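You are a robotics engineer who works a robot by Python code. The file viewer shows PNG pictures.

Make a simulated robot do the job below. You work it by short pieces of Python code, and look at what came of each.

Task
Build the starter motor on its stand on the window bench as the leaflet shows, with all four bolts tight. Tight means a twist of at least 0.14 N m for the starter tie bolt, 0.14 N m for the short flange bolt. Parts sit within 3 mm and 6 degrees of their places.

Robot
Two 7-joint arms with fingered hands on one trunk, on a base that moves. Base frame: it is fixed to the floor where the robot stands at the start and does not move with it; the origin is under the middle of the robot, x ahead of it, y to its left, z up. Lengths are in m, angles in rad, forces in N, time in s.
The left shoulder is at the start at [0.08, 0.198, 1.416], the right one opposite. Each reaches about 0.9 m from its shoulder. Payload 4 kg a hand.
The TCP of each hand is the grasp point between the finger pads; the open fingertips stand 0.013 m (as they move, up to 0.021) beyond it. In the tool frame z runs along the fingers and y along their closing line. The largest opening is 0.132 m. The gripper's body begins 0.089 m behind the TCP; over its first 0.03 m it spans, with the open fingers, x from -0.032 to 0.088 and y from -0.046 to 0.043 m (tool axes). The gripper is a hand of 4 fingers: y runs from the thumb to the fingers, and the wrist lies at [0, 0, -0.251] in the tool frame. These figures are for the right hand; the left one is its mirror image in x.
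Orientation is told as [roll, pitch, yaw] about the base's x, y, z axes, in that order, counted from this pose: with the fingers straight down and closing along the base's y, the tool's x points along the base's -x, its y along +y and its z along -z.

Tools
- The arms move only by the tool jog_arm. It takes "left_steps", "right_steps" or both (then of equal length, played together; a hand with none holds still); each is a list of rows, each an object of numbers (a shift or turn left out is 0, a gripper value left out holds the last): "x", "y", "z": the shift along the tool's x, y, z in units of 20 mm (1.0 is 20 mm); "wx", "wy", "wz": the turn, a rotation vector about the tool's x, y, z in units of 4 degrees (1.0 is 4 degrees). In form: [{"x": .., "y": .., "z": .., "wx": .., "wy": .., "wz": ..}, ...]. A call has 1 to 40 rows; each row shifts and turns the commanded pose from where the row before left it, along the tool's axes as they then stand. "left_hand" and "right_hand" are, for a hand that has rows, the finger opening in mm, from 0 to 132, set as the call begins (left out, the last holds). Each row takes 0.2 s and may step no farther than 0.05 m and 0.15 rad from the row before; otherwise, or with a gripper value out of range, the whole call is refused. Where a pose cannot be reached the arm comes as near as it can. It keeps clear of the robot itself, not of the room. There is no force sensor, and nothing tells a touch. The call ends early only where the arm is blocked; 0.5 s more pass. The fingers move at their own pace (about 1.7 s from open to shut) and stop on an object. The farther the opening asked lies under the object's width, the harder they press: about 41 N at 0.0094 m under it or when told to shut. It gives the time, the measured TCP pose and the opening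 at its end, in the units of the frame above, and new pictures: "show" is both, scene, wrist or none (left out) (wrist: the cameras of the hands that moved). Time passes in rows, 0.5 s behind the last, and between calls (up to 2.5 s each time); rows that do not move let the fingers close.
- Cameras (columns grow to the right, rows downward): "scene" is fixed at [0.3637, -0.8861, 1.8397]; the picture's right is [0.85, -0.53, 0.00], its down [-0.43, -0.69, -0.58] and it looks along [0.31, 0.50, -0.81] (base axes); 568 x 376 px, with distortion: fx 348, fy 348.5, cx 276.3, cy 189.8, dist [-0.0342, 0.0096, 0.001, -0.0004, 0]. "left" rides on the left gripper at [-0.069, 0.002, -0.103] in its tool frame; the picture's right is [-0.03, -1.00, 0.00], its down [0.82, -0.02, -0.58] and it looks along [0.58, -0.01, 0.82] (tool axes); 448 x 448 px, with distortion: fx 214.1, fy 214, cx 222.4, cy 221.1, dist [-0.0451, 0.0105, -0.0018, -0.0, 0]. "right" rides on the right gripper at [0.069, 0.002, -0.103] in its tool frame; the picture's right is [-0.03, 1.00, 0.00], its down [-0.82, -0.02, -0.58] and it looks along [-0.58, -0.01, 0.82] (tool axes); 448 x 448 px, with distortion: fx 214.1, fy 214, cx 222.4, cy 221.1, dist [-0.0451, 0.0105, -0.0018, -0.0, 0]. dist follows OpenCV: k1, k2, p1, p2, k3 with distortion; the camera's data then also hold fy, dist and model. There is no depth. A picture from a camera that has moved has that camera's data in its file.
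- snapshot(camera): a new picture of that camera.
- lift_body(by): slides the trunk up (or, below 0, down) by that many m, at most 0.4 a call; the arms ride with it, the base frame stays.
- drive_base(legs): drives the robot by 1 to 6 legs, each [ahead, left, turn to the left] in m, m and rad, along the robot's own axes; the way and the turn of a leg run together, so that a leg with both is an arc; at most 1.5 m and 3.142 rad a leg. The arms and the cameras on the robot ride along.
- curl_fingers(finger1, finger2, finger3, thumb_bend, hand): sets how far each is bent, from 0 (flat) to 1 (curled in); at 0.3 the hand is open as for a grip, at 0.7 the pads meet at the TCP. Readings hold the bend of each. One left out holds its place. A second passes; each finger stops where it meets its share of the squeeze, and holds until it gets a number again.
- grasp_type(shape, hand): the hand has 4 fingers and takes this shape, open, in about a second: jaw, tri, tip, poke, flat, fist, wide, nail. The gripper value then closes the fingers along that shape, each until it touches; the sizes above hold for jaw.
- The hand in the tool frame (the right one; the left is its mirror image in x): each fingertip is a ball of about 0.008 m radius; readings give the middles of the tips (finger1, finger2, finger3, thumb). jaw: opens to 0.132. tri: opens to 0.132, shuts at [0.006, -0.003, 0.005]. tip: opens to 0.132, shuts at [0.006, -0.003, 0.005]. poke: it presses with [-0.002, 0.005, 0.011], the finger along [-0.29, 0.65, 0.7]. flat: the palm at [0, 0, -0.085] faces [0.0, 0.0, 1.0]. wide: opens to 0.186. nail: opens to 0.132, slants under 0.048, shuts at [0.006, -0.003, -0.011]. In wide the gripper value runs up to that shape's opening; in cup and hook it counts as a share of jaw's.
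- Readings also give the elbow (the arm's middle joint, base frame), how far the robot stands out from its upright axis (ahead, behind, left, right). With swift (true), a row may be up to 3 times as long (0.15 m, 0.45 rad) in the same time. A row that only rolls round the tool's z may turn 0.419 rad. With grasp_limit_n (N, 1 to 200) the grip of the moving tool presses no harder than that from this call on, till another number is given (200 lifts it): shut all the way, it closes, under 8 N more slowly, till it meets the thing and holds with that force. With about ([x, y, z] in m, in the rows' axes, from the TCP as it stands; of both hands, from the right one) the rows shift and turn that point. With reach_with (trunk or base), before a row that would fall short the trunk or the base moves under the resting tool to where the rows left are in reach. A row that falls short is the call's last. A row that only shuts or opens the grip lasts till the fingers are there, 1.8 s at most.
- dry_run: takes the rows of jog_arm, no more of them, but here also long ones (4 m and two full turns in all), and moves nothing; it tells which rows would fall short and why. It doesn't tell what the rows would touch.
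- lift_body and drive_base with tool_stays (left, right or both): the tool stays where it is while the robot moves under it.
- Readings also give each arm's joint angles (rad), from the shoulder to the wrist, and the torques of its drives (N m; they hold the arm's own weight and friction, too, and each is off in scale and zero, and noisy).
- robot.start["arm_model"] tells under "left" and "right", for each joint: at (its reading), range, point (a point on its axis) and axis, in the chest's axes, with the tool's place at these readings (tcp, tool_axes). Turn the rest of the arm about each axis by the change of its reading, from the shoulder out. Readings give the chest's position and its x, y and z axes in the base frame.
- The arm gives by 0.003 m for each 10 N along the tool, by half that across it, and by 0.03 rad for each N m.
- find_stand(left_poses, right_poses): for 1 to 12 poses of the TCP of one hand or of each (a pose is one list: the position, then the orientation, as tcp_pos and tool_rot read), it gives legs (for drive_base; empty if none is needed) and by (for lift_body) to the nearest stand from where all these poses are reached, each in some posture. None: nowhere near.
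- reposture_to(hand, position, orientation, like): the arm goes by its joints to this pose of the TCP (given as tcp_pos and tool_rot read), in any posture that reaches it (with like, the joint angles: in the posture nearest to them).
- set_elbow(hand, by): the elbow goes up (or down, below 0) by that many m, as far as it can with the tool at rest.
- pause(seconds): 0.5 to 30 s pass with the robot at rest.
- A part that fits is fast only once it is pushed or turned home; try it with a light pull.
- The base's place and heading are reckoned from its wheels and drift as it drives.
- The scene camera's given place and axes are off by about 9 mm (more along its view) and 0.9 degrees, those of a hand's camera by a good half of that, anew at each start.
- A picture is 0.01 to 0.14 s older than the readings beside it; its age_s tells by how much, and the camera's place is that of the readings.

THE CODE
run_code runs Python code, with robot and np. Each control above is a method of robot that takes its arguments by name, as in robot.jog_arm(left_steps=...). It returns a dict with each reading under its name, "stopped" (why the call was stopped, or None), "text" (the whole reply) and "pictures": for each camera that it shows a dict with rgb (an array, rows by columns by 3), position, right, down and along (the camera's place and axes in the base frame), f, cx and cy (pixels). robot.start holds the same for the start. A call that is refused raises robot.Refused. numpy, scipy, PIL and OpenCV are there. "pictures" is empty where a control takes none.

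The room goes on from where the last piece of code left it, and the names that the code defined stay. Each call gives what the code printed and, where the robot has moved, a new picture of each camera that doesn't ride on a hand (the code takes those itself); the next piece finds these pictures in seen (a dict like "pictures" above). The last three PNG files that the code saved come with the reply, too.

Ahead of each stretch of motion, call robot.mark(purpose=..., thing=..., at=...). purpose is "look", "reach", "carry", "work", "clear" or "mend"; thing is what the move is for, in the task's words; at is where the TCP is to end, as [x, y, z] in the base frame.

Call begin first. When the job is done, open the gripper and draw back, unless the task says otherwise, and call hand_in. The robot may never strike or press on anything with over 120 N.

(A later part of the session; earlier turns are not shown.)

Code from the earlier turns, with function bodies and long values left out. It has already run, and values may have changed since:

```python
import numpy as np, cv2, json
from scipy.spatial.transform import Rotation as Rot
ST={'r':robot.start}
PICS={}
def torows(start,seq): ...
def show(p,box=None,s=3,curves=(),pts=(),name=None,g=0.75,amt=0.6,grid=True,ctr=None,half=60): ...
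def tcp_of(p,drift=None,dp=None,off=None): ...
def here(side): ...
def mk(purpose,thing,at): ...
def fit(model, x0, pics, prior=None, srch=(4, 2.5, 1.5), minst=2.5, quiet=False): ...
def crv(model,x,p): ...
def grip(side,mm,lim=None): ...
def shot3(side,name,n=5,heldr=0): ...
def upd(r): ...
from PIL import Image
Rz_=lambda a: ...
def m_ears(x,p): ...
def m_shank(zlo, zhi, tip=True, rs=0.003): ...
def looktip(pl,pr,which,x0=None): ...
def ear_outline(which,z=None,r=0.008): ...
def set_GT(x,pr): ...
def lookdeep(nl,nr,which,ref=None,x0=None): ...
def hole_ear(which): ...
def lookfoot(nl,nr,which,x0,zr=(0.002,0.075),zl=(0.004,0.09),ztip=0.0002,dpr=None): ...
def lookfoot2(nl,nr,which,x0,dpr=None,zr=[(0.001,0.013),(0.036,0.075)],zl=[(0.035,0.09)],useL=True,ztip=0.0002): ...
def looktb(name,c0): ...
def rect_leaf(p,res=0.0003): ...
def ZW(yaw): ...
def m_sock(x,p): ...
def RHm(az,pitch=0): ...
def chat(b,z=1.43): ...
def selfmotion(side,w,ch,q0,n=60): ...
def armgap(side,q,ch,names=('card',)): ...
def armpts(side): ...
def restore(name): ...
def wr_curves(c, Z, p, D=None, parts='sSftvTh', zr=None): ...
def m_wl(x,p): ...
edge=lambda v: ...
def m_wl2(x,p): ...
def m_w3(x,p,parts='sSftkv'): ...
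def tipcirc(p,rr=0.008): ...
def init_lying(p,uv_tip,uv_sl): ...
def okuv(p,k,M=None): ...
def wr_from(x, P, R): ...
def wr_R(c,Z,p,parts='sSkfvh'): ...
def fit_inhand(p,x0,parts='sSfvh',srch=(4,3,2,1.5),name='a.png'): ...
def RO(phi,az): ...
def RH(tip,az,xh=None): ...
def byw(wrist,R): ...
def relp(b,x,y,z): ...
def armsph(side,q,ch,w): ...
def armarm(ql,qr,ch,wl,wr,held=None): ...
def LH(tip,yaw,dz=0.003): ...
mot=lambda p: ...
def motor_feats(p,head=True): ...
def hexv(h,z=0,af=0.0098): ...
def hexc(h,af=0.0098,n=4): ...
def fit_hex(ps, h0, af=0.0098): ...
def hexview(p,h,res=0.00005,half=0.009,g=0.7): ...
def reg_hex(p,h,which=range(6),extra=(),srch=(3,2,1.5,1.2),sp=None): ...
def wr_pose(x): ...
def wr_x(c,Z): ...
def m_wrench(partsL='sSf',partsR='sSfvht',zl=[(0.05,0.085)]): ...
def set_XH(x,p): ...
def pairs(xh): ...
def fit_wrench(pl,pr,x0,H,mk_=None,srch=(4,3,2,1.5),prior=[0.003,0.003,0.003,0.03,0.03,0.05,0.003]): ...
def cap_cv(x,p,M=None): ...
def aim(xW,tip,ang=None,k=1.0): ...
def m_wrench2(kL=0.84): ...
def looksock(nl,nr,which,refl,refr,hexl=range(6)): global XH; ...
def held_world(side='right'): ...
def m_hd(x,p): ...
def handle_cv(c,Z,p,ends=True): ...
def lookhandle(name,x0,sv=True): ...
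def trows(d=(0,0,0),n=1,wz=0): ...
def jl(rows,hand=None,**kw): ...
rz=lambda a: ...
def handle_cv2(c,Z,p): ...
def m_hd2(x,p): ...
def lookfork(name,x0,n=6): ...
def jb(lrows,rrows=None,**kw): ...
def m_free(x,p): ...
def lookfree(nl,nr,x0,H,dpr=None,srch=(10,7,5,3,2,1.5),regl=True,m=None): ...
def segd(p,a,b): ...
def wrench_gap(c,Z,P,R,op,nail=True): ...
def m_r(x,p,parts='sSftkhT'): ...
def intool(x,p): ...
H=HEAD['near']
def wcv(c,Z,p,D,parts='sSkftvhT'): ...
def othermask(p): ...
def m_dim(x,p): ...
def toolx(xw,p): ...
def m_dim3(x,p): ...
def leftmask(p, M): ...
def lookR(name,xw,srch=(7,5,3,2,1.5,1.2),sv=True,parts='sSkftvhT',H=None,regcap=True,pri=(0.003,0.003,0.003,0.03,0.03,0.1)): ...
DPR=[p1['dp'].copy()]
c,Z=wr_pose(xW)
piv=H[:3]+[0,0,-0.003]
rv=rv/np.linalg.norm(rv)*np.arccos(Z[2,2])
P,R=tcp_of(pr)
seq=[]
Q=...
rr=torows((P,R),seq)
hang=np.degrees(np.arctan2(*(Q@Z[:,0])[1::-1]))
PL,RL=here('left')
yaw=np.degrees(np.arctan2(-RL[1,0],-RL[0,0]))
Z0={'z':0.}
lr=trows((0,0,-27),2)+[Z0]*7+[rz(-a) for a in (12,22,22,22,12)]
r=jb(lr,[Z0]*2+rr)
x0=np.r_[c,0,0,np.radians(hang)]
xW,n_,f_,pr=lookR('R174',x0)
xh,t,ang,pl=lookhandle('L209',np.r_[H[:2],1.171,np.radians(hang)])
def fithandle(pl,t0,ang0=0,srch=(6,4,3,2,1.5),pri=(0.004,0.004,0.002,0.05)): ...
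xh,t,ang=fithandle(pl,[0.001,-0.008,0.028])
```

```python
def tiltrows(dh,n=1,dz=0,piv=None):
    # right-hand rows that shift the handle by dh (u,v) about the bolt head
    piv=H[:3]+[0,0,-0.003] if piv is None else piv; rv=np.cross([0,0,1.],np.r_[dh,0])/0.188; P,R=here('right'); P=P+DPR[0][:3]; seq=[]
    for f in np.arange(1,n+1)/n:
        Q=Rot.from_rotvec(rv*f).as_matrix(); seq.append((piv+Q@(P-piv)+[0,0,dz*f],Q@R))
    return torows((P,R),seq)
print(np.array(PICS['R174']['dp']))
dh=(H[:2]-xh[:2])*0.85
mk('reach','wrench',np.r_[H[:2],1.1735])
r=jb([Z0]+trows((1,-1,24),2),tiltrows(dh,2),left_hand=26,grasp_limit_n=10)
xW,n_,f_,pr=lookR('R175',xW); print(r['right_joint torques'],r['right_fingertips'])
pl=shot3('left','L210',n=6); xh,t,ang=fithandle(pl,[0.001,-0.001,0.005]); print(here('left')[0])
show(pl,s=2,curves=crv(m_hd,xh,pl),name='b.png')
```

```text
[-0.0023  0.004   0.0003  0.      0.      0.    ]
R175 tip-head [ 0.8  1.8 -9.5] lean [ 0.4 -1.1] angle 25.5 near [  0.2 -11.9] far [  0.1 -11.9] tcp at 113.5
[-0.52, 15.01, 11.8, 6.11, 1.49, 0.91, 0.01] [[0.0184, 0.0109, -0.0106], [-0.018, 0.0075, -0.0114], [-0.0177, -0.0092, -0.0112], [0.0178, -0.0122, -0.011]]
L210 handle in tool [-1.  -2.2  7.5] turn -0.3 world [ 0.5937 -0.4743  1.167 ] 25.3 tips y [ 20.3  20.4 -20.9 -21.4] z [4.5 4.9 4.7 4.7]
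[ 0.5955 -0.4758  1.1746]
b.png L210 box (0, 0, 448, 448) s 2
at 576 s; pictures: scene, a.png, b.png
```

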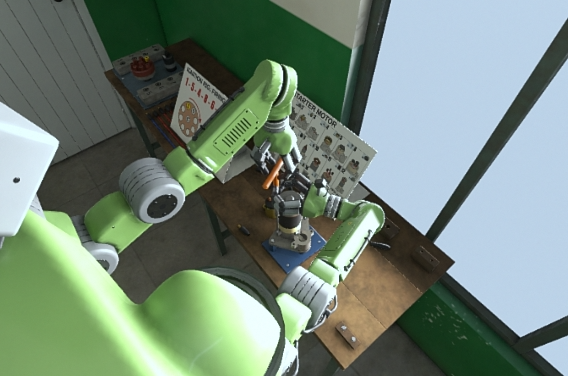

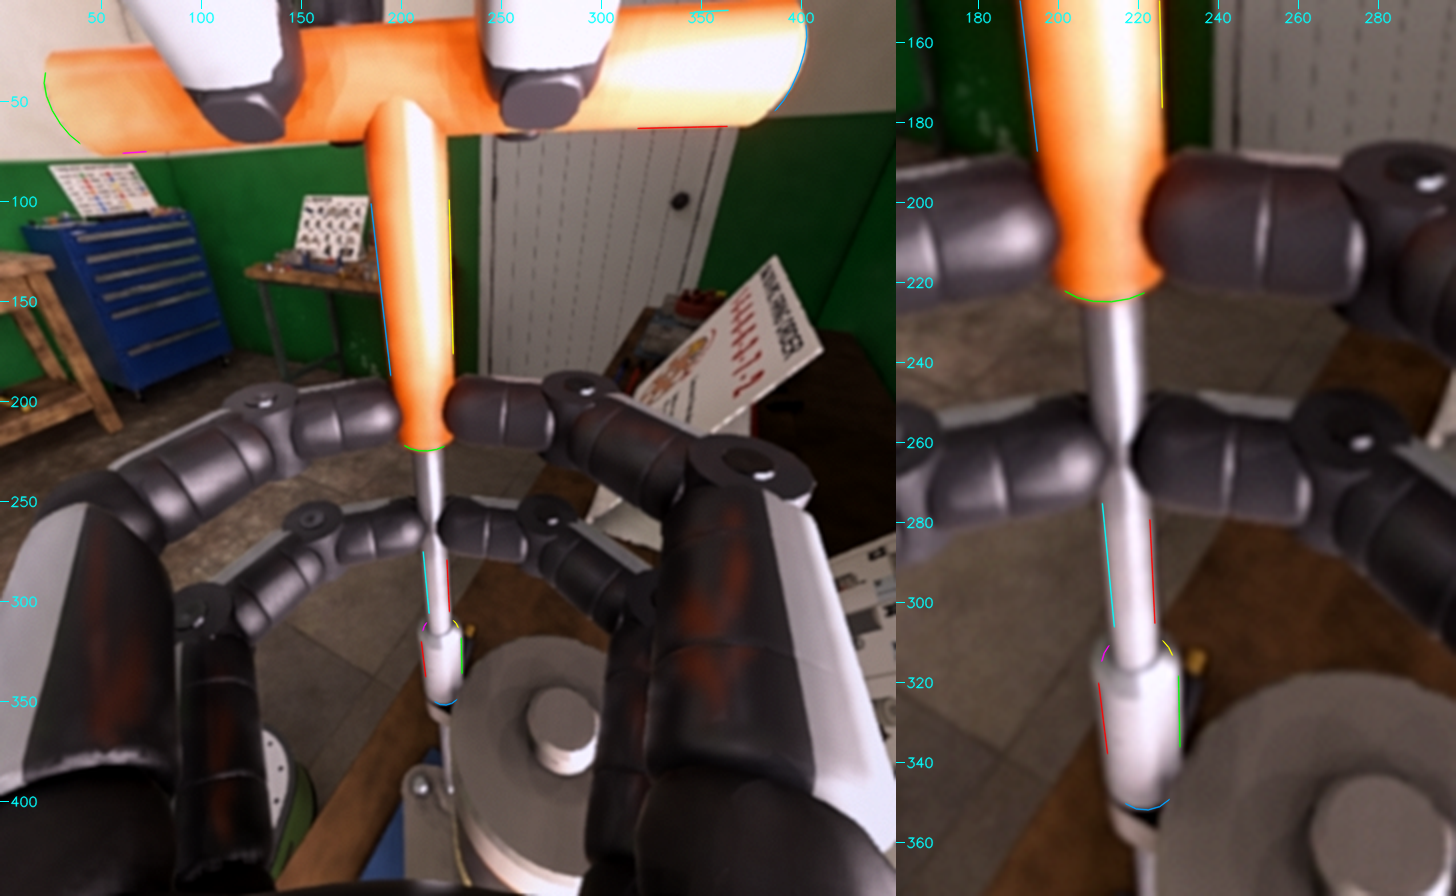

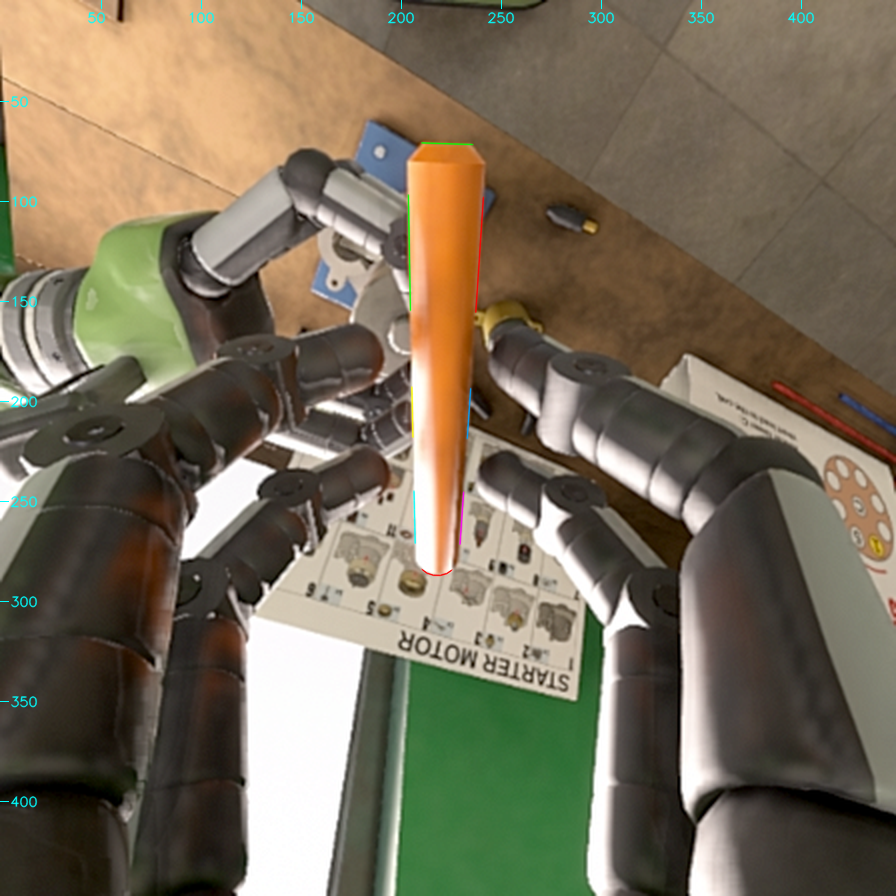

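```python
r=jl(trows((-0.7,-1.5,2.0),1)+[Z0],hand=13.0,grasp_limit_n=20)
pl=shot3('left','L211',n=6); xh,t,ang=fithandle(pl,[0.0,0,0.005]); print(here('left')[0],r['left_joint torques'])
xW,n_,f_,pr=lookR('R176',xW)
assert abs(t[2]-0.0055)<0.003 and abs(t[1])<0.002
mk('work','starter tie bolt',here('left')[0])
r=jb([Z0]+[rz(a) for a in (10,20,20,20,20)],[Z0],right_hand=30)
print(r['left_joint torques'],r['left_joint angles'],r['left_fingertips'])
pl=shot3('left','L212',n=6); xh,t,ang=fithandle(pl,[0.0,0,0.005]); print(here('left')[0])
x0=xW.copy(); x0[5]=xh[3]
xW,n_,f_,pr=lookR('R177',x0,parts='sSkftv')
show(pl,s=2,curves=crv(m_hd,xh,pl),name='b.png')
```

```text
L211 handle in tool [ 0.3 -1.   6. ] turn 0.1 world [ 0.5938 -0.4742  1.1673] 25.0 tips y [ 11.7  12.4 -13.6 -14.4] z [3.9 3.3 3.7 4. ]
[ 0.5939 -0.4752  1.1732] [0.22, 19.08, 13.69, 4.81, -0.03, -0.21, 0.1]
R176 tip-head [ 0.6  1.7 -9.5] lean [ 0.4 -1. ] angle 25.2 near [  0.2 -11.7] far [  0.1 -11.9] tcp at 113.5
[-0.34, 18.68, 14.07, 4.64, -0.2, -0.15, 0.08] [-0.449, 0.3, 1.508, 0.178, 2.065, 2.62, -0.613] [[-0.0177, 0.0117, 0.0039], [0.0179, 0.0124, 0.0033], [0.0179, -0.0136, 0.0037], [-0.0194, -0.0144, 0.004]]
L212 handle in tool [ 0.4 -1.4  4.7] turn -0.4 world [ 0.5945 -0.4746  1.1669] -64.4 tips y [ 11.7  12.4 -13.6 -14.4] z [3.9 3.3 3.7 4. ]
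[ 0.5931 -0.4747  1.1716]
R177 tip-head [  0.5   2.  -10.2] lean [ 0.8 -0.8] angle -64.4 near [  0.9 -11.4] far [  0.5 -11.5] tcp at 114.0
b.png L212 box (0, 0, 448, 448) s 2
at 579 s; pictures: scene, a.png, b.png
```

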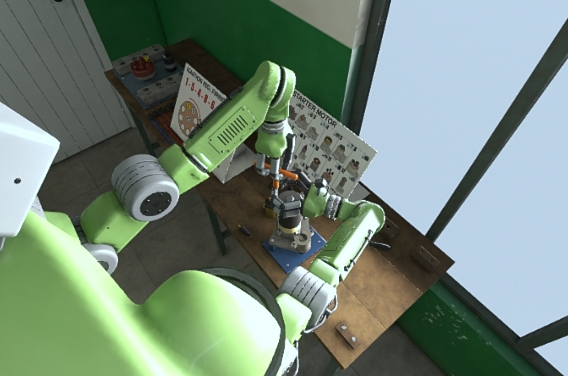

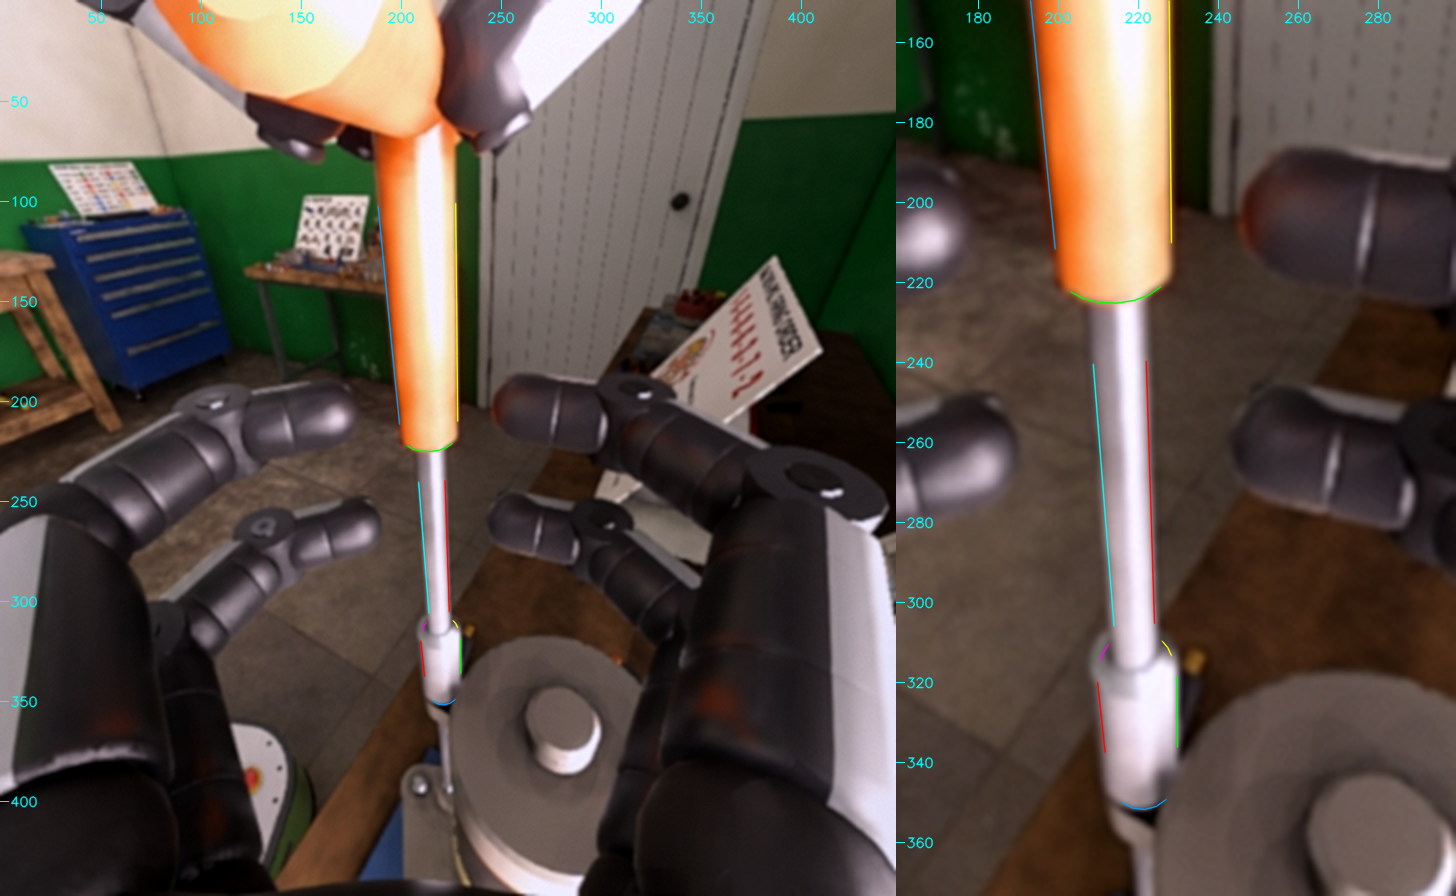

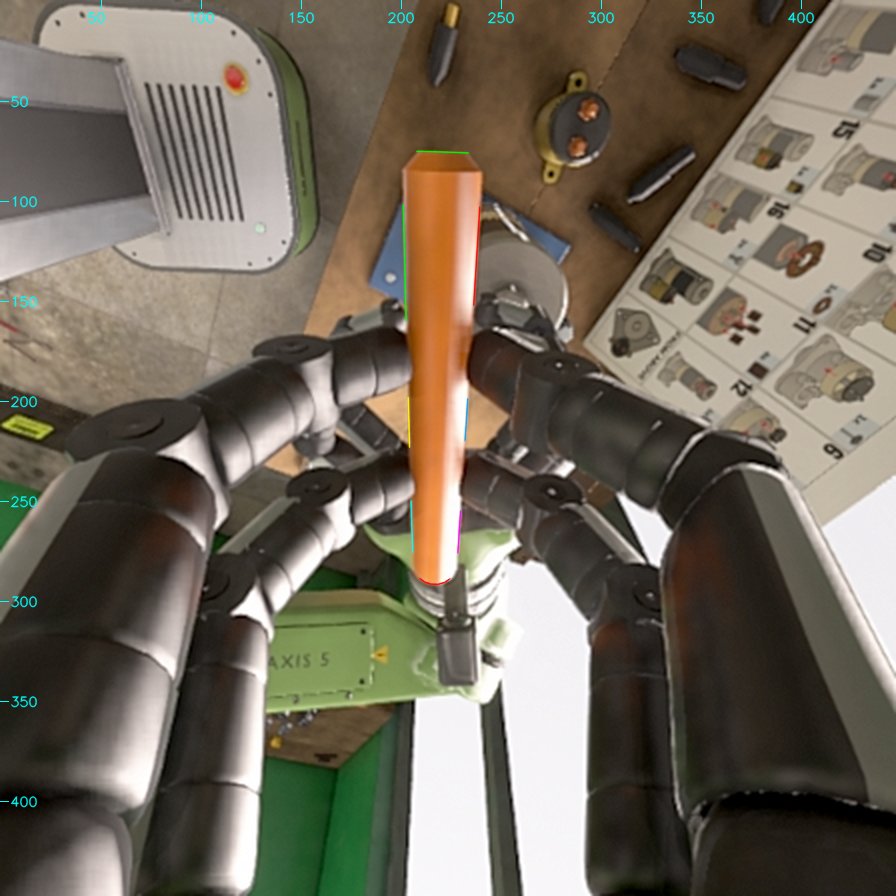

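```python
r=jl([rz(a) for a in (15,20,20,20,15)])
print(r['left_joint torques'],r['left_joint angles'],r['left_fingertips'])
pl=shot3('left','L213',n=6); xh,t,ang=fithandle(pl,[0.0,0,0.005]); print(here('left')[0])
x0=xW.copy(); x0[5]=xh[3]
xW,n_,f_,pr=lookR('R178',x0)
ks=['R158','R162','R164','R175','R178']
Image.fromarray(np.hstack([show(PICS[k],ctr=H[:3]+[0,0,0.008],half=30,s=6,g=0.9) for k in ks])).save('b.png')
```

```text
[-0.26, 18.99, 13.57, 4.37, -0.14, 0.06, 0.1] [-0.45, 0.3, 1.497, 0.195, 2.04, 2.644, -2.203] [[-0.0177, 0.0117, 0.0039], [0.0179, 0.0124, 0.0033], [0.0179, -0.0136, 0.0037], [-0.0194, -0.0144, 0.004]]
L213 handle in tool [ 0.4 -1.4  5.1] turn -0.3 world [ 0.5931 -0.4767  1.1663] -154.6 tips y [ 11.7  12.4 -13.6 -14.4] z [3.9 3.3 3.7 4. ]
[ 0.5929 -0.4752  1.1715]
R178 tip-head [  0.3   2.2 -10.8] lean [ 0.9 -1.2] angle -154.5 near [  0.3 -12.1] far [ -0. -12.] tcp at 114.6
at 581 s; pictures: scene, a.png, b.png
```

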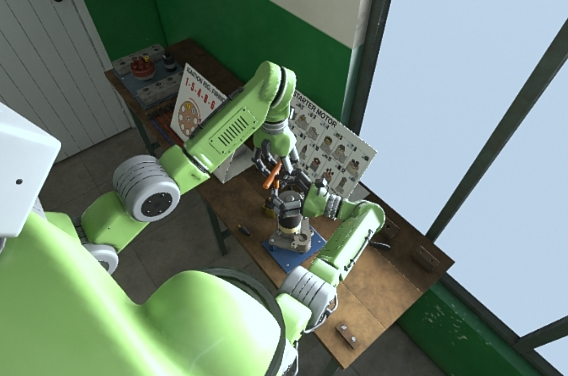

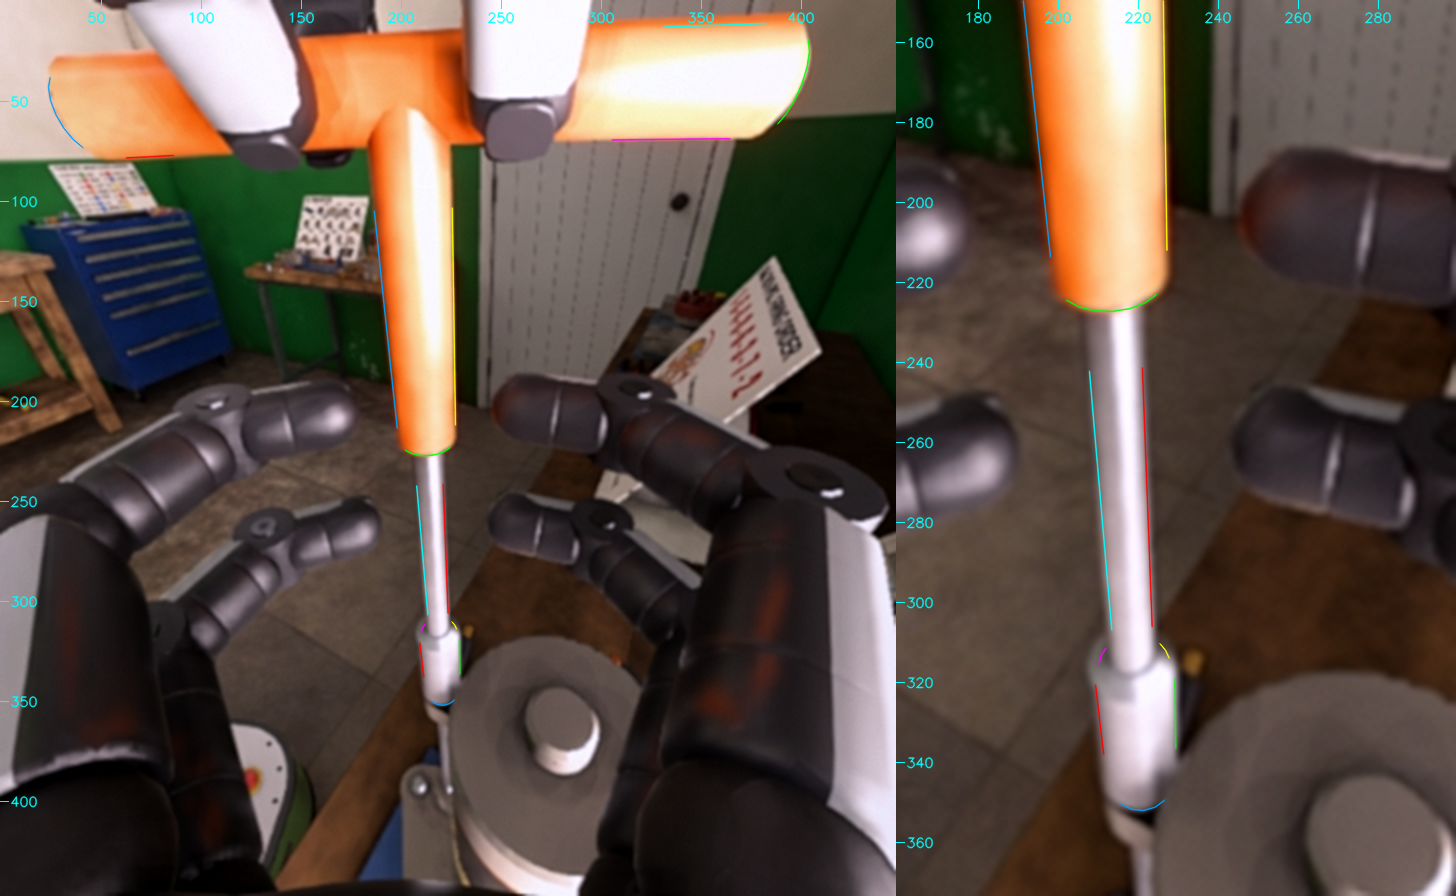

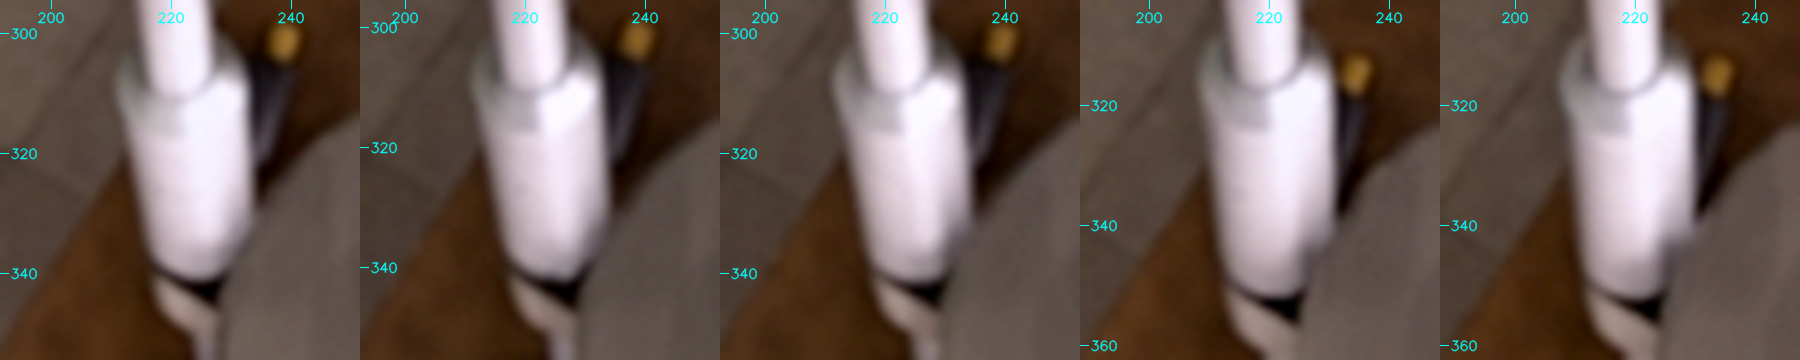

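```python
Z0={'z':0.}
def rollrows(deg):
    n=int(np.ceil(abs(deg)/22.5))+(1 if abs(deg)>50 else 0); w=np.ones(n)
    if n>2: w[0]=w[-1]=0.5
    w=w/w.sum()*deg
    assert np.abs(w).max()<23.9
    return [rz(float(a)) for a in w]
CNT={'L':213,'R':178}
def nm(s): CNT[s]+=1; return s+str(CNT[s])
def lookL(t0=(0,0,0.005),ang0=0,pri=(0.004,0.004,0.002,0.05)):
    global xh,tL,angL,pl
    pl=shot3('left',nm('L'),n=6); xh,tL,angL=fithandle(pl,t0,ang0,pri=pri); return tL,angL
def lookRR(parts='sSkftvhT',sv=True):
    global xW,n_,f_,pr
    x0=xW.copy(); x0[5]=xh[3]; xW,n_,f_,pr=lookR(nm('R'),x0,parts=parts,sv=sv); return n_,f_
def regrip(back=180,dz=0.3,lift=24):
    r=upd(robot.jog_arm(right_steps=[Z0],right_hand=0,grasp_limit_n=10)); tp=np.array(r['right_fingertips']); print('right tips',(tp[:,1]*1000).round(1),(tp[:,2]*1000).round(1))
    assert tp[0,1]-tp[3,1]>0.021 and tp[1,1]-tp[2,1]>0.016,'right missed'
    r=jl(trows((0,0,-lift),2)+rollrows(-back)+trows((0,0,lift+dz),2),hand=28); lookL(); return r
mk('work','starter tie bolt',here('left')[0])
r=regrip(); print(here('left')[0]); lookRR()
```

```text
right tips [ 10.9   7.8  -9.3 -13.2] [-11.  -11.1 -11.2 -11.3]
L214 handle in tool [1.  1.5 5.7] turn -0.4 world [ 0.5945 -0.4751  1.1659] 25.5 tips y [ 21.9  21.7 -21.9 -21.8] z [4.9 4.8 4.8 4.2]
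[ 0.5929 -0.4741  1.1715]
R179 tip-head [  0.6   2.  -10.4] lean [ 0.8 -1.3] angle 25.7 near [  0.2 -12. ] far [  0.  -11.8] tcp at 114.2
at 585 s; pictures: scene, a.png
```

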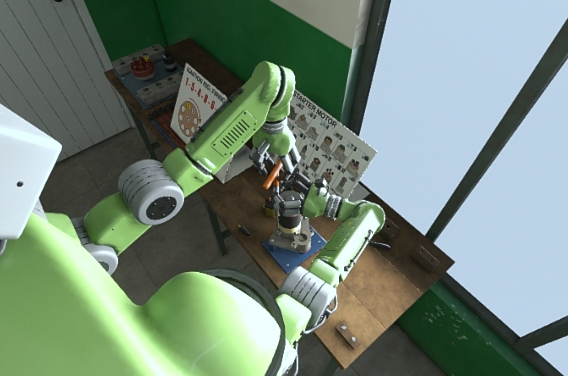

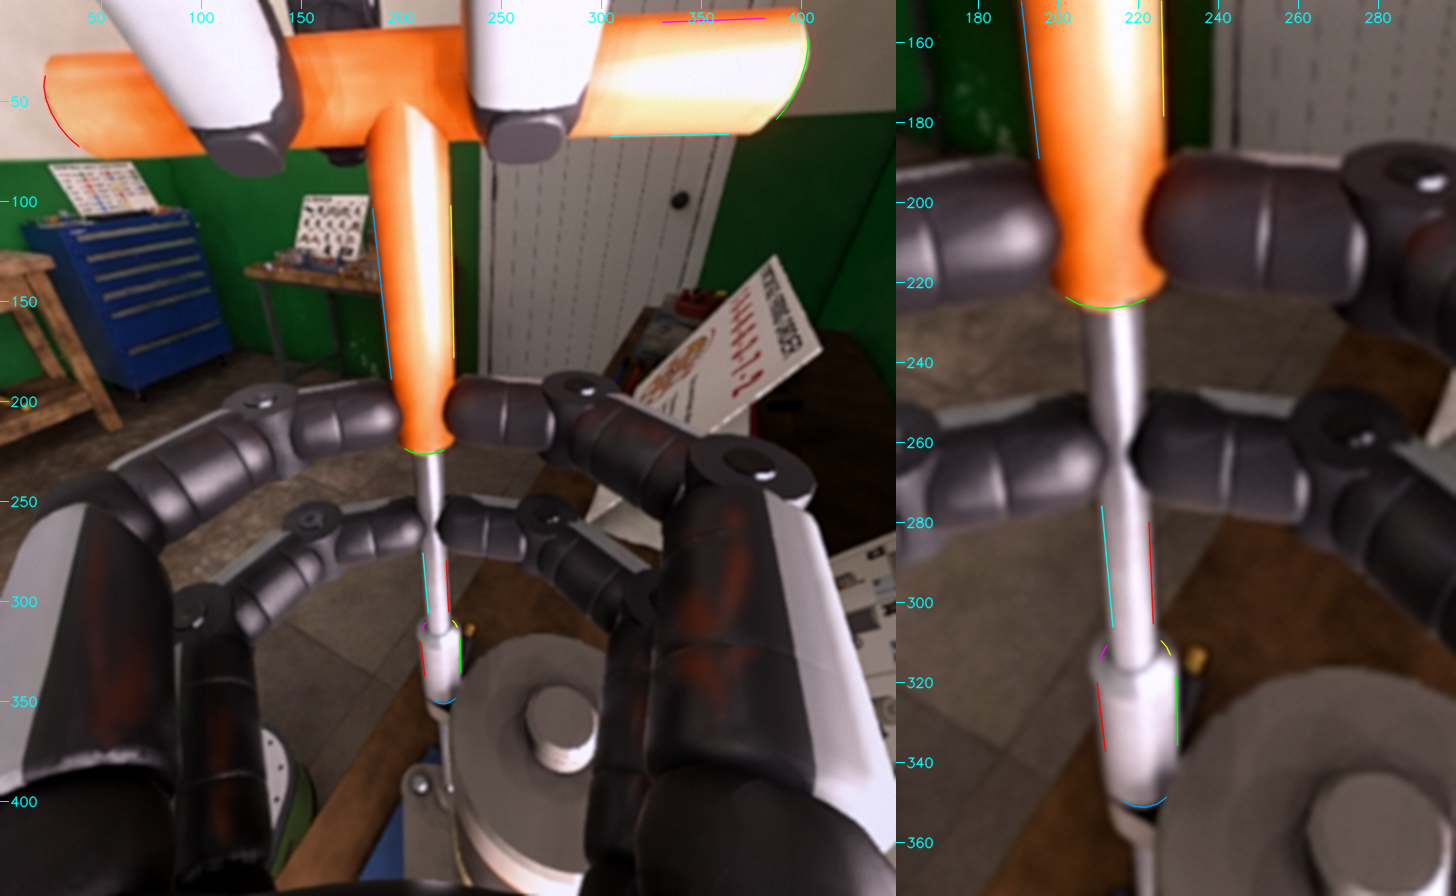

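```python
TURNED={'near':360.}
def take(corr=True):
    d=np.array([tL[0]*1000*0.6,(tL[1]*1000+0.7)*0.7,tL[2]*1000-5.5]); d=np.where(np.abs(d)<0.6,0,d) if corr else np.zeros(3)
    assert np.abs(d).max()<4,d
    return jl(trows(d,1),hand=13.0,grasp_limit_n=20)
def state(r):
    tp=np.array(r['left_fingertips']); tw=np.degrees(np.arctan(((tp[1,1]+tp[2,1])-(tp[0,1]+tp[3,1]))/2/0.036))
    print('   tau7',r['left_joint torques'][6],'j7',r['left_joint angles'][6],'finger twist',tw.round(1),'tips y',(tp[:,1]*1000).round(1),'z',(tp[:,2]*1000).round(1)); return r['left_joint torques'][6],tw
def turn(deg,first=False,key='near'):
    r=jb([Z0]+rollrows(deg),[Z0],right_hand=30) if first else jl(rollrows(deg))
    TURNED[key]+=deg; print('turned',TURNED[key],end=' '); return state(r)
r=take(); state(r)
for i in range(4):
    tau,tw=turn(45,i==0); lookL(ang0=0)
    if abs(tau-0.09)>0.1 or abs(angL)>3: break
lookRR('sSkftvhT' if i==3 else 'sSkftv')
```

```text
tau7 0.05 j7 0.853 finger twist -2.0 tips y [ 16.5  15.4 -17.3 -15.9] z [4.1 4.8 5.2 5. ]
turned 405.0    tau7 0.1 j7 0.15 finger twist -1.6 tips y [ 14.1  13.1 -15.3 -14.3] z [5.5 4.8 4.  5.4]
L215 handle in tool [ 1.8 -0.6  5.6] turn -1.0 world [ 0.5948 -0.4759  1.1665] -18.6 tips y [ 14.1  13.1 -15.3 -14.3] z [5.5 4.8 4.  5.4]
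turned 450.0    tau7 0.08 j7 -0.632 finger twist -0.5 tips y [ 12.8  13.1 -15.2 -14.3] z [5.4 4.8 4.8 5.4]
L216 handle in tool [ 1.9 -0.8  5.6] turn -1.2 world [ 0.5953 -0.4775  1.1666] -63.7 tips y [ 12.8  13.1 -15.2 -14.3] z [5.4 4.8 4.8 5.4]
turned 495.0    tau7 0.1 j7 -1.408 finger twist -0.3 tips y [ 12.8  13.4 -15.2 -14.2] z [5.4 3.6 4.8 4.6]
L217 handle in tool [ 2.  -1.   5.6] turn -1.0 world [ 0.5936 -0.4785  1.1657] -108.9 tips y [ 12.8  13.4 -15.2 -14.2] z [5.4 3.6 4.8 4.6]
turned 540.0    tau7 0.11 j7 -2.213 finger twist 0.2 tips y [ 12.8  13.4 -14.4 -14. ] z [5.4 3.6 5.7 4.8]
L218 handle in tool [ 1.7 -0.7  5.6] turn -0.4 world [ 0.5925 -0.4772  1.1667] -154.4 tips y [ 12.8  13.4 -14.4 -14. ] z [5.4 3.6 5.7 4.8]
R180 tip-head [  0.4   2.  -10.2] lean [ 0.4 -1.5] angle -154.0 near [ -0.6 -12.5] far [ -0.6 -12.3] tcp at 113.7
at 592 s; pictures: scene, a.png
```

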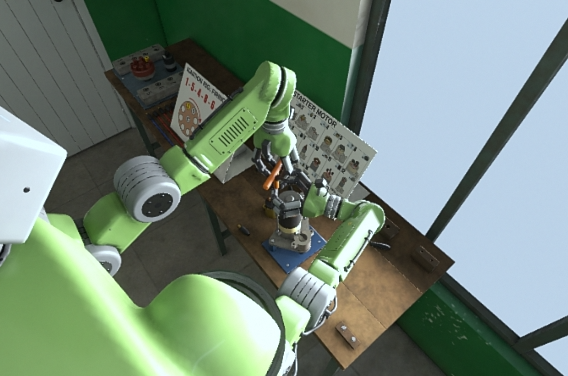

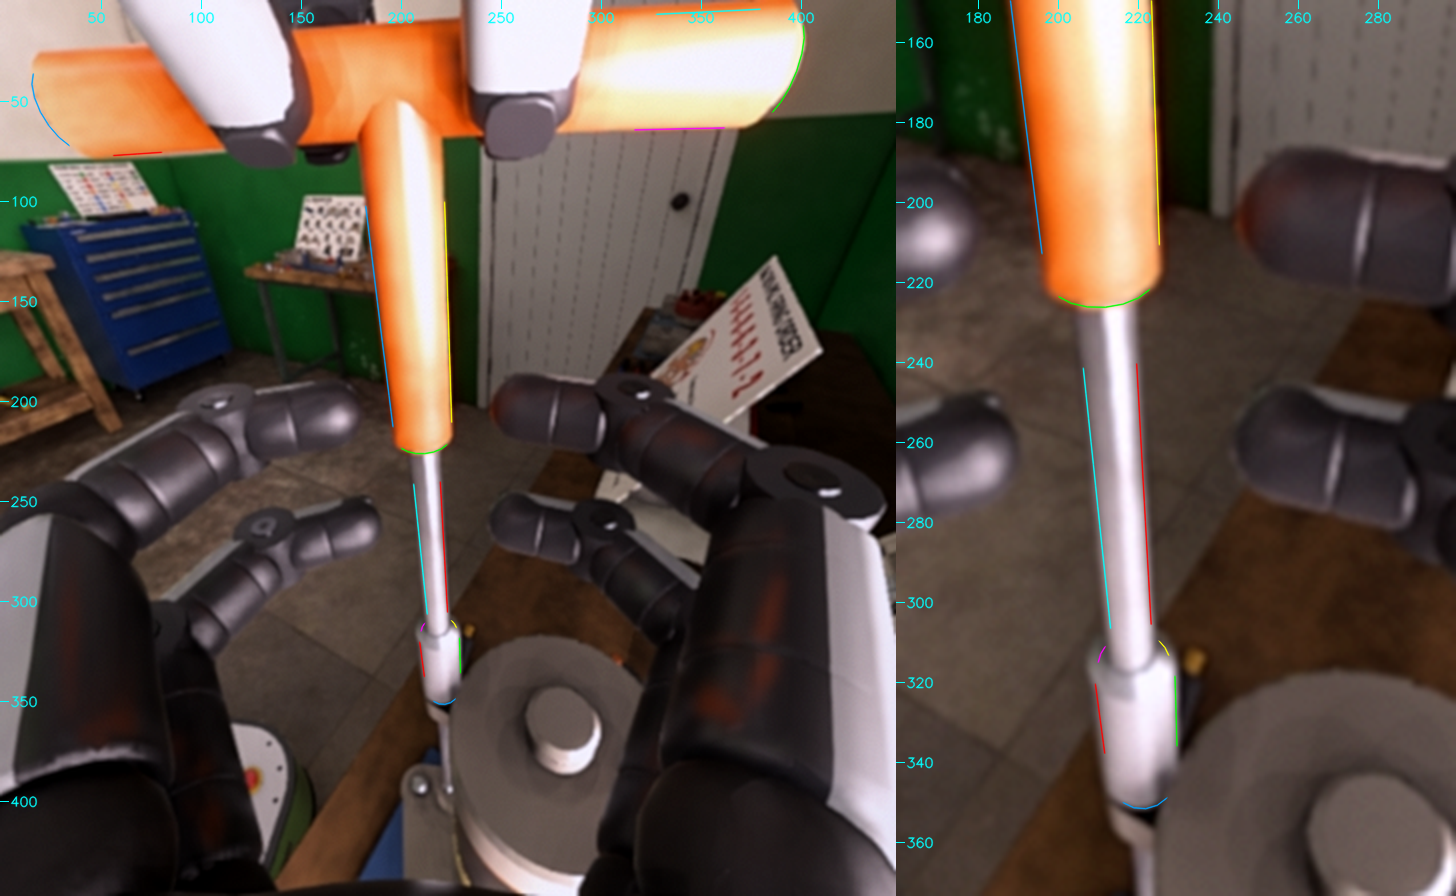

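```python
tq0=np.array(ST['r']['left_joint torques'])
r=jl(trows((0,0,2.2),1)); print(np.array(r['left_joint torques'])-tq0, here('left')[0]); lookL(); lookRR()
Image.fromarray(np.hstack([show(PICS[k],ctr=H[:3]+[0,0,0.008],half=25,s=9,g=0.9) for k in ['R175','R178','R180',pr['name']]])).save('b.png')
```

```text
[ 0.55 -2.47 -1.34 -0.49  0.27 -0.04 -0.01] [ 0.5924 -0.4755  1.1692]
L219 handle in tool [ 1.7 -0.6  5. ] turn -0.2 world [ 0.5911 -0.4768  1.1642] -154.3 tips y [ 13.5  13.4 -14.1 -14.5] z [3.3 3.6 4.6 4. ]
R181 tip-head [  0.4   2.  -11.1] lean [ 0.4 -1.5] angle -153.9 near [ -0.7 -12.5] far [ -0.7 -12.4] tcp at 114.8
at 593 s; pictures: scene, a.png, b.png
```

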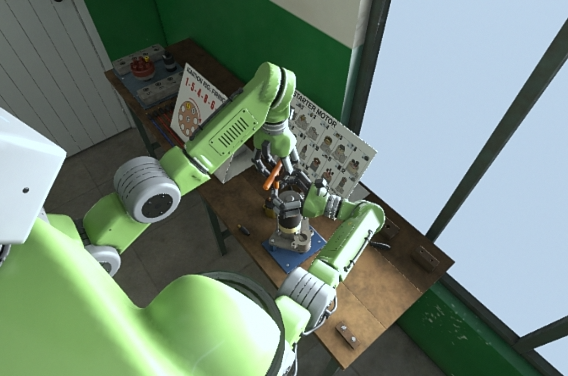

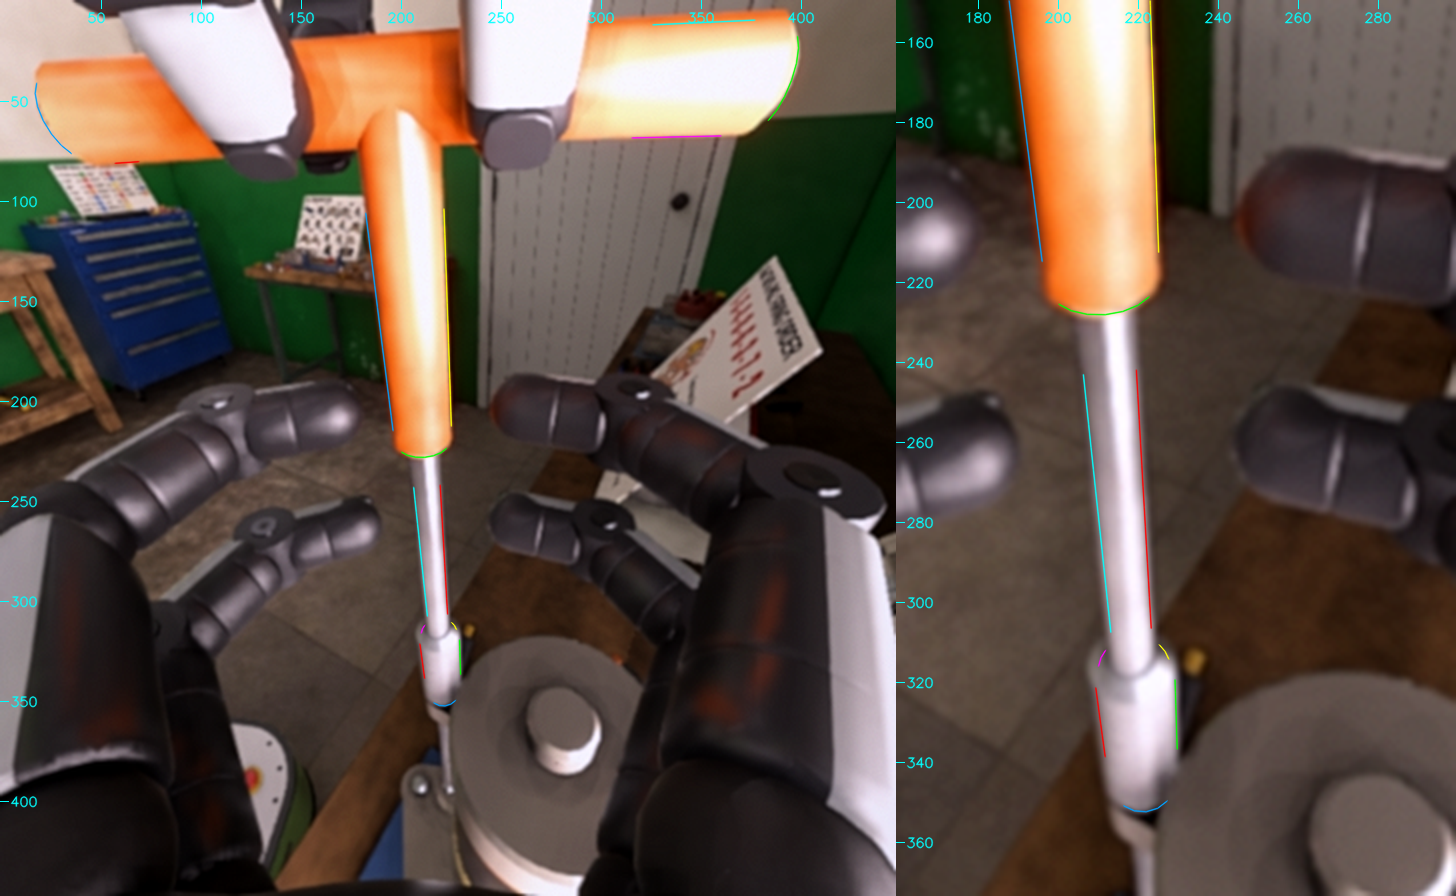

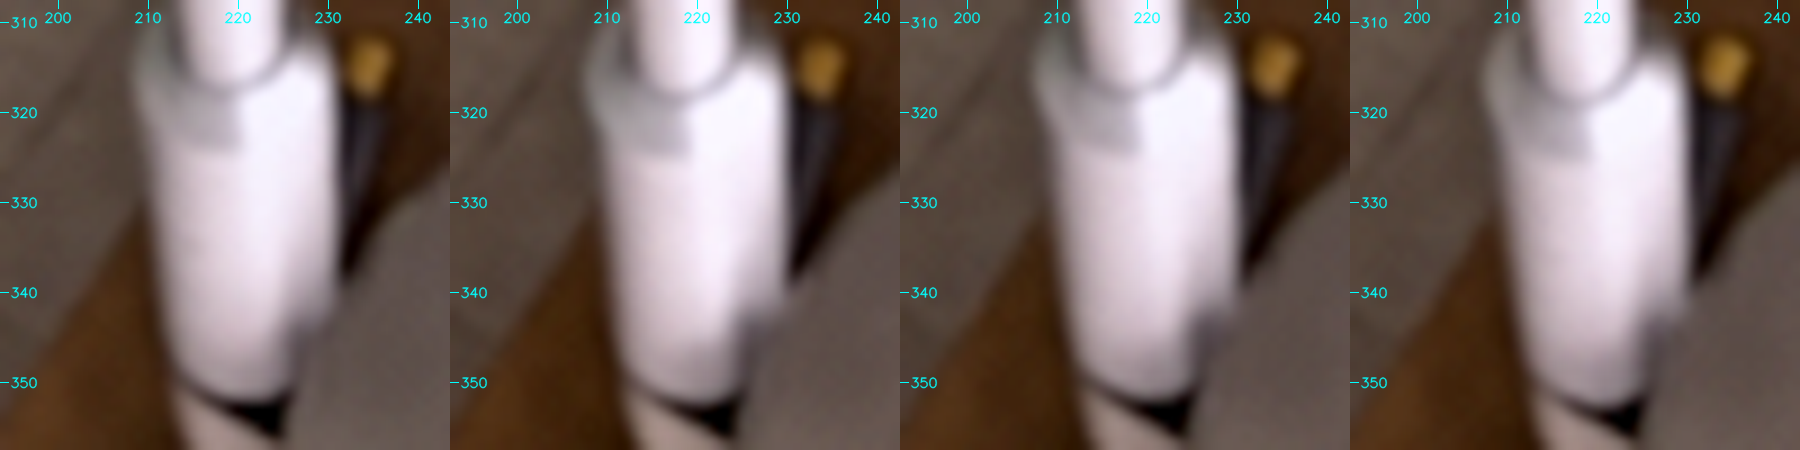

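```python
def take(corr=True,zt=6.0):
    d=np.array([tL[0]*1000*0.7,(tL[1]*1000+0.7)*0.7,tL[2]*1000-zt]); d=np.where(np.abs(d)<0.6,0,d) if corr else np.zeros(3)
    assert np.abs(d).max()<4.5,d
    return jl(trows(d,1)+[Z0],hand=13.0,grasp_limit_n=12)
def turn(deg,first=False,key='near',dz=0):
    rows=rollrows(deg)
    if dz: rows=[dict(z=dz/20,wz=5/4)]+rollrows(deg-5)
    r=jb([Z0]+rows,[Z0],right_hand=30) if first else jl(rows)
    TURNED[key]+=deg; print('turned',TURNED[key],end=' '); return state(r)
def stroke(key,steps=(45,45,45,45),dz=1.0):
    take(); hit=False
    for i,a in enumerate(steps):
        tau,tw=turn(a,i==0,key,dz if i==0 else 0); lookL()
        if abs(tau-0.09)>0.1 or abs(angL)>3.5: hit=True; break
    lookRR('sSkftv' if hit else 'sSkftvhT')
    ok=abs(n_[1])<0.0025 and abs(n_[2]+0.0125)<0.002
    return hit,ok
for k in range(2):
    regrip(dz=-0.5 if k==0 else 0)
    hit,ok=stroke('near')
    if hit or not ok: break
print(hit,ok)
```

```text
right tips [ 10.8   8.4 -10.9 -13.7] [-11.  -11.2 -11.9 -11. ]
L220 handle in tool [ 1.4 -0.2  3.7] turn -0.9 world [ 0.5934 -0.4752  1.1662] 26.1 tips y [ 23.   22.3 -22.2 -20.8] z [5.6 5.5 5.1 5.9]
turned 585.0    tau7 0.07 j7 0.138 finger twist -0.6 tips y [ 12.5  13.  -14.3 -13. ] z [4.6 4.1 4.1 3.2]
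L221 handle in tool [0.4 0.  5. ] turn -0.8 world [ 0.5948 -0.4749  1.1658] -19.2 tips y [ 12.5  13.  -14.3 -13. ] z [4.6 4.1 4.1 3.2]
turned 630.0    tau7 0.02 j7 -0.637 finger twist 0.0 tips y [ 14.1  14.7 -14.3 -13.7] z [5.3 4.7 4.1 5.1]
L222 handle in tool [ 0.3 -0.2  5.1] turn -1.1 world [ 0.5944 -0.4752  1.1657] -63.8 tips y [ 14.1  14.7 -14.3 -13.7] z [5.3 4.7 4.1 5.1]
turned 675.0    tau7 0.13 j7 -1.438 finger twist -2.0 tips y [ 14.1  12.5 -14.3 -13.4] z [5.3 5.7 4.1 4.5]
L223 handle in tool [ 0.3 -0.4  4.9] turn -0.9 world [ 0.5941 -0.4765  1.165 ] -109.1 tips y [ 14.1  12.5 -14.3 -13.4] z [5.3 5.7 4.1 4.5]
turned 720.0    tau7 0.04 j7 -2.257 finger twist 0.9 tips y [ 14.1  14.6 -13.5 -14.1] z [5.3 5.  4.8 4.9]
L224 handle in tool [ 0.2 -0.1  5. ] turn -0.6 world [ 0.5945 -0.4761  1.1648] -154.3 tips y [ 14.1  14.6 -13.5 -14.1] z [5.3 5.  4.8 4.9]
R182 tip-head [  0.2   1.9 -11.6] lean [ 0.9 -1.2] angle -154.0 near [  0.7 -12.4] far [  0.4 -12.2] tcp at 114.7
right tips [ 12.8   8.8 -10.6 -13.9] [-11.3 -10.9 -10.7 -10.7]
L225 handle in tool [ 1.5 -0.4  3.9] turn -0.6 world [ 0.5955 -0.4758  1.1645] 25.7 tips y [ 21.8  22.5 -21.9 -21.4] z [4.7 4.6 5.3 4.4]
turned 765.0    tau7 0.04 j7 0.126 finger twist 1.3 tips y [ 12.1  13.4 -12.9 -13.2] z [4.7 4.2 3.6 4. ]
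L226 handle in tool [-0.3 -0.2  7. ] turn 0.7 world [ 0.5949 -0.4752  1.1645] -20.7 tips y [ 12.1  13.4 -12.9 -13.2] z [4.7 4.2 3.6 4. ]
turned 810.0    tau7 0.06 j7 -0.672 finger twist 1.3 tips y [ 12.1  13.4 -12.9 -13.2] z [4.7 4.2 3.6 4. ]
L227 handle in tool [-0.3 -0.5  6.5] turn 0.5 world [ 0.5959 -0.476   1.1651] -65.3 tips y [ 12.1  13.4 -12.9 -13.2] z [4.7 4.2 3.6 4. ]
turned 855.0    tau7 0.09 j7 -1.447 finger twist 1.3 tips y [ 12.1  13.4 -12.9 -13.2] z [4.7 4.2 3.6 4. ]
L228 handle in tool [-0.3 -0.5  6.4] turn 0.5 world [ 0.5954 -0.4748  1.1654] -110.5 tips y [ 12.1  13.4 -12.9 -13.2] z [4.7 4.2 3.6 4. ]
turned 900.0    tau7 0.08 j7 -2.265 finger twist 1.3 tips y [ 12.1  13.4 -12.9 -13.2] z [4.7 4.2 3.6 4. ]
L229 handle in tool [-0.3 -0.3  6.5] turn 0.8 world [ 0.5959 -0.4755  1.1647] -155.5 tips y [ 12.1  13.4 -12.9 -13.2] z [4.7 4.2 3.6 4. ]
R183 tip-head [  0.2   2.3 -12.2] lean [ 1.5 -1.2] angle -155.3 near [  1.8 -13. ] far [  1.1 -12.7] tcp at 115.9
False True
at 614 s; pictures: scene, a.png
```

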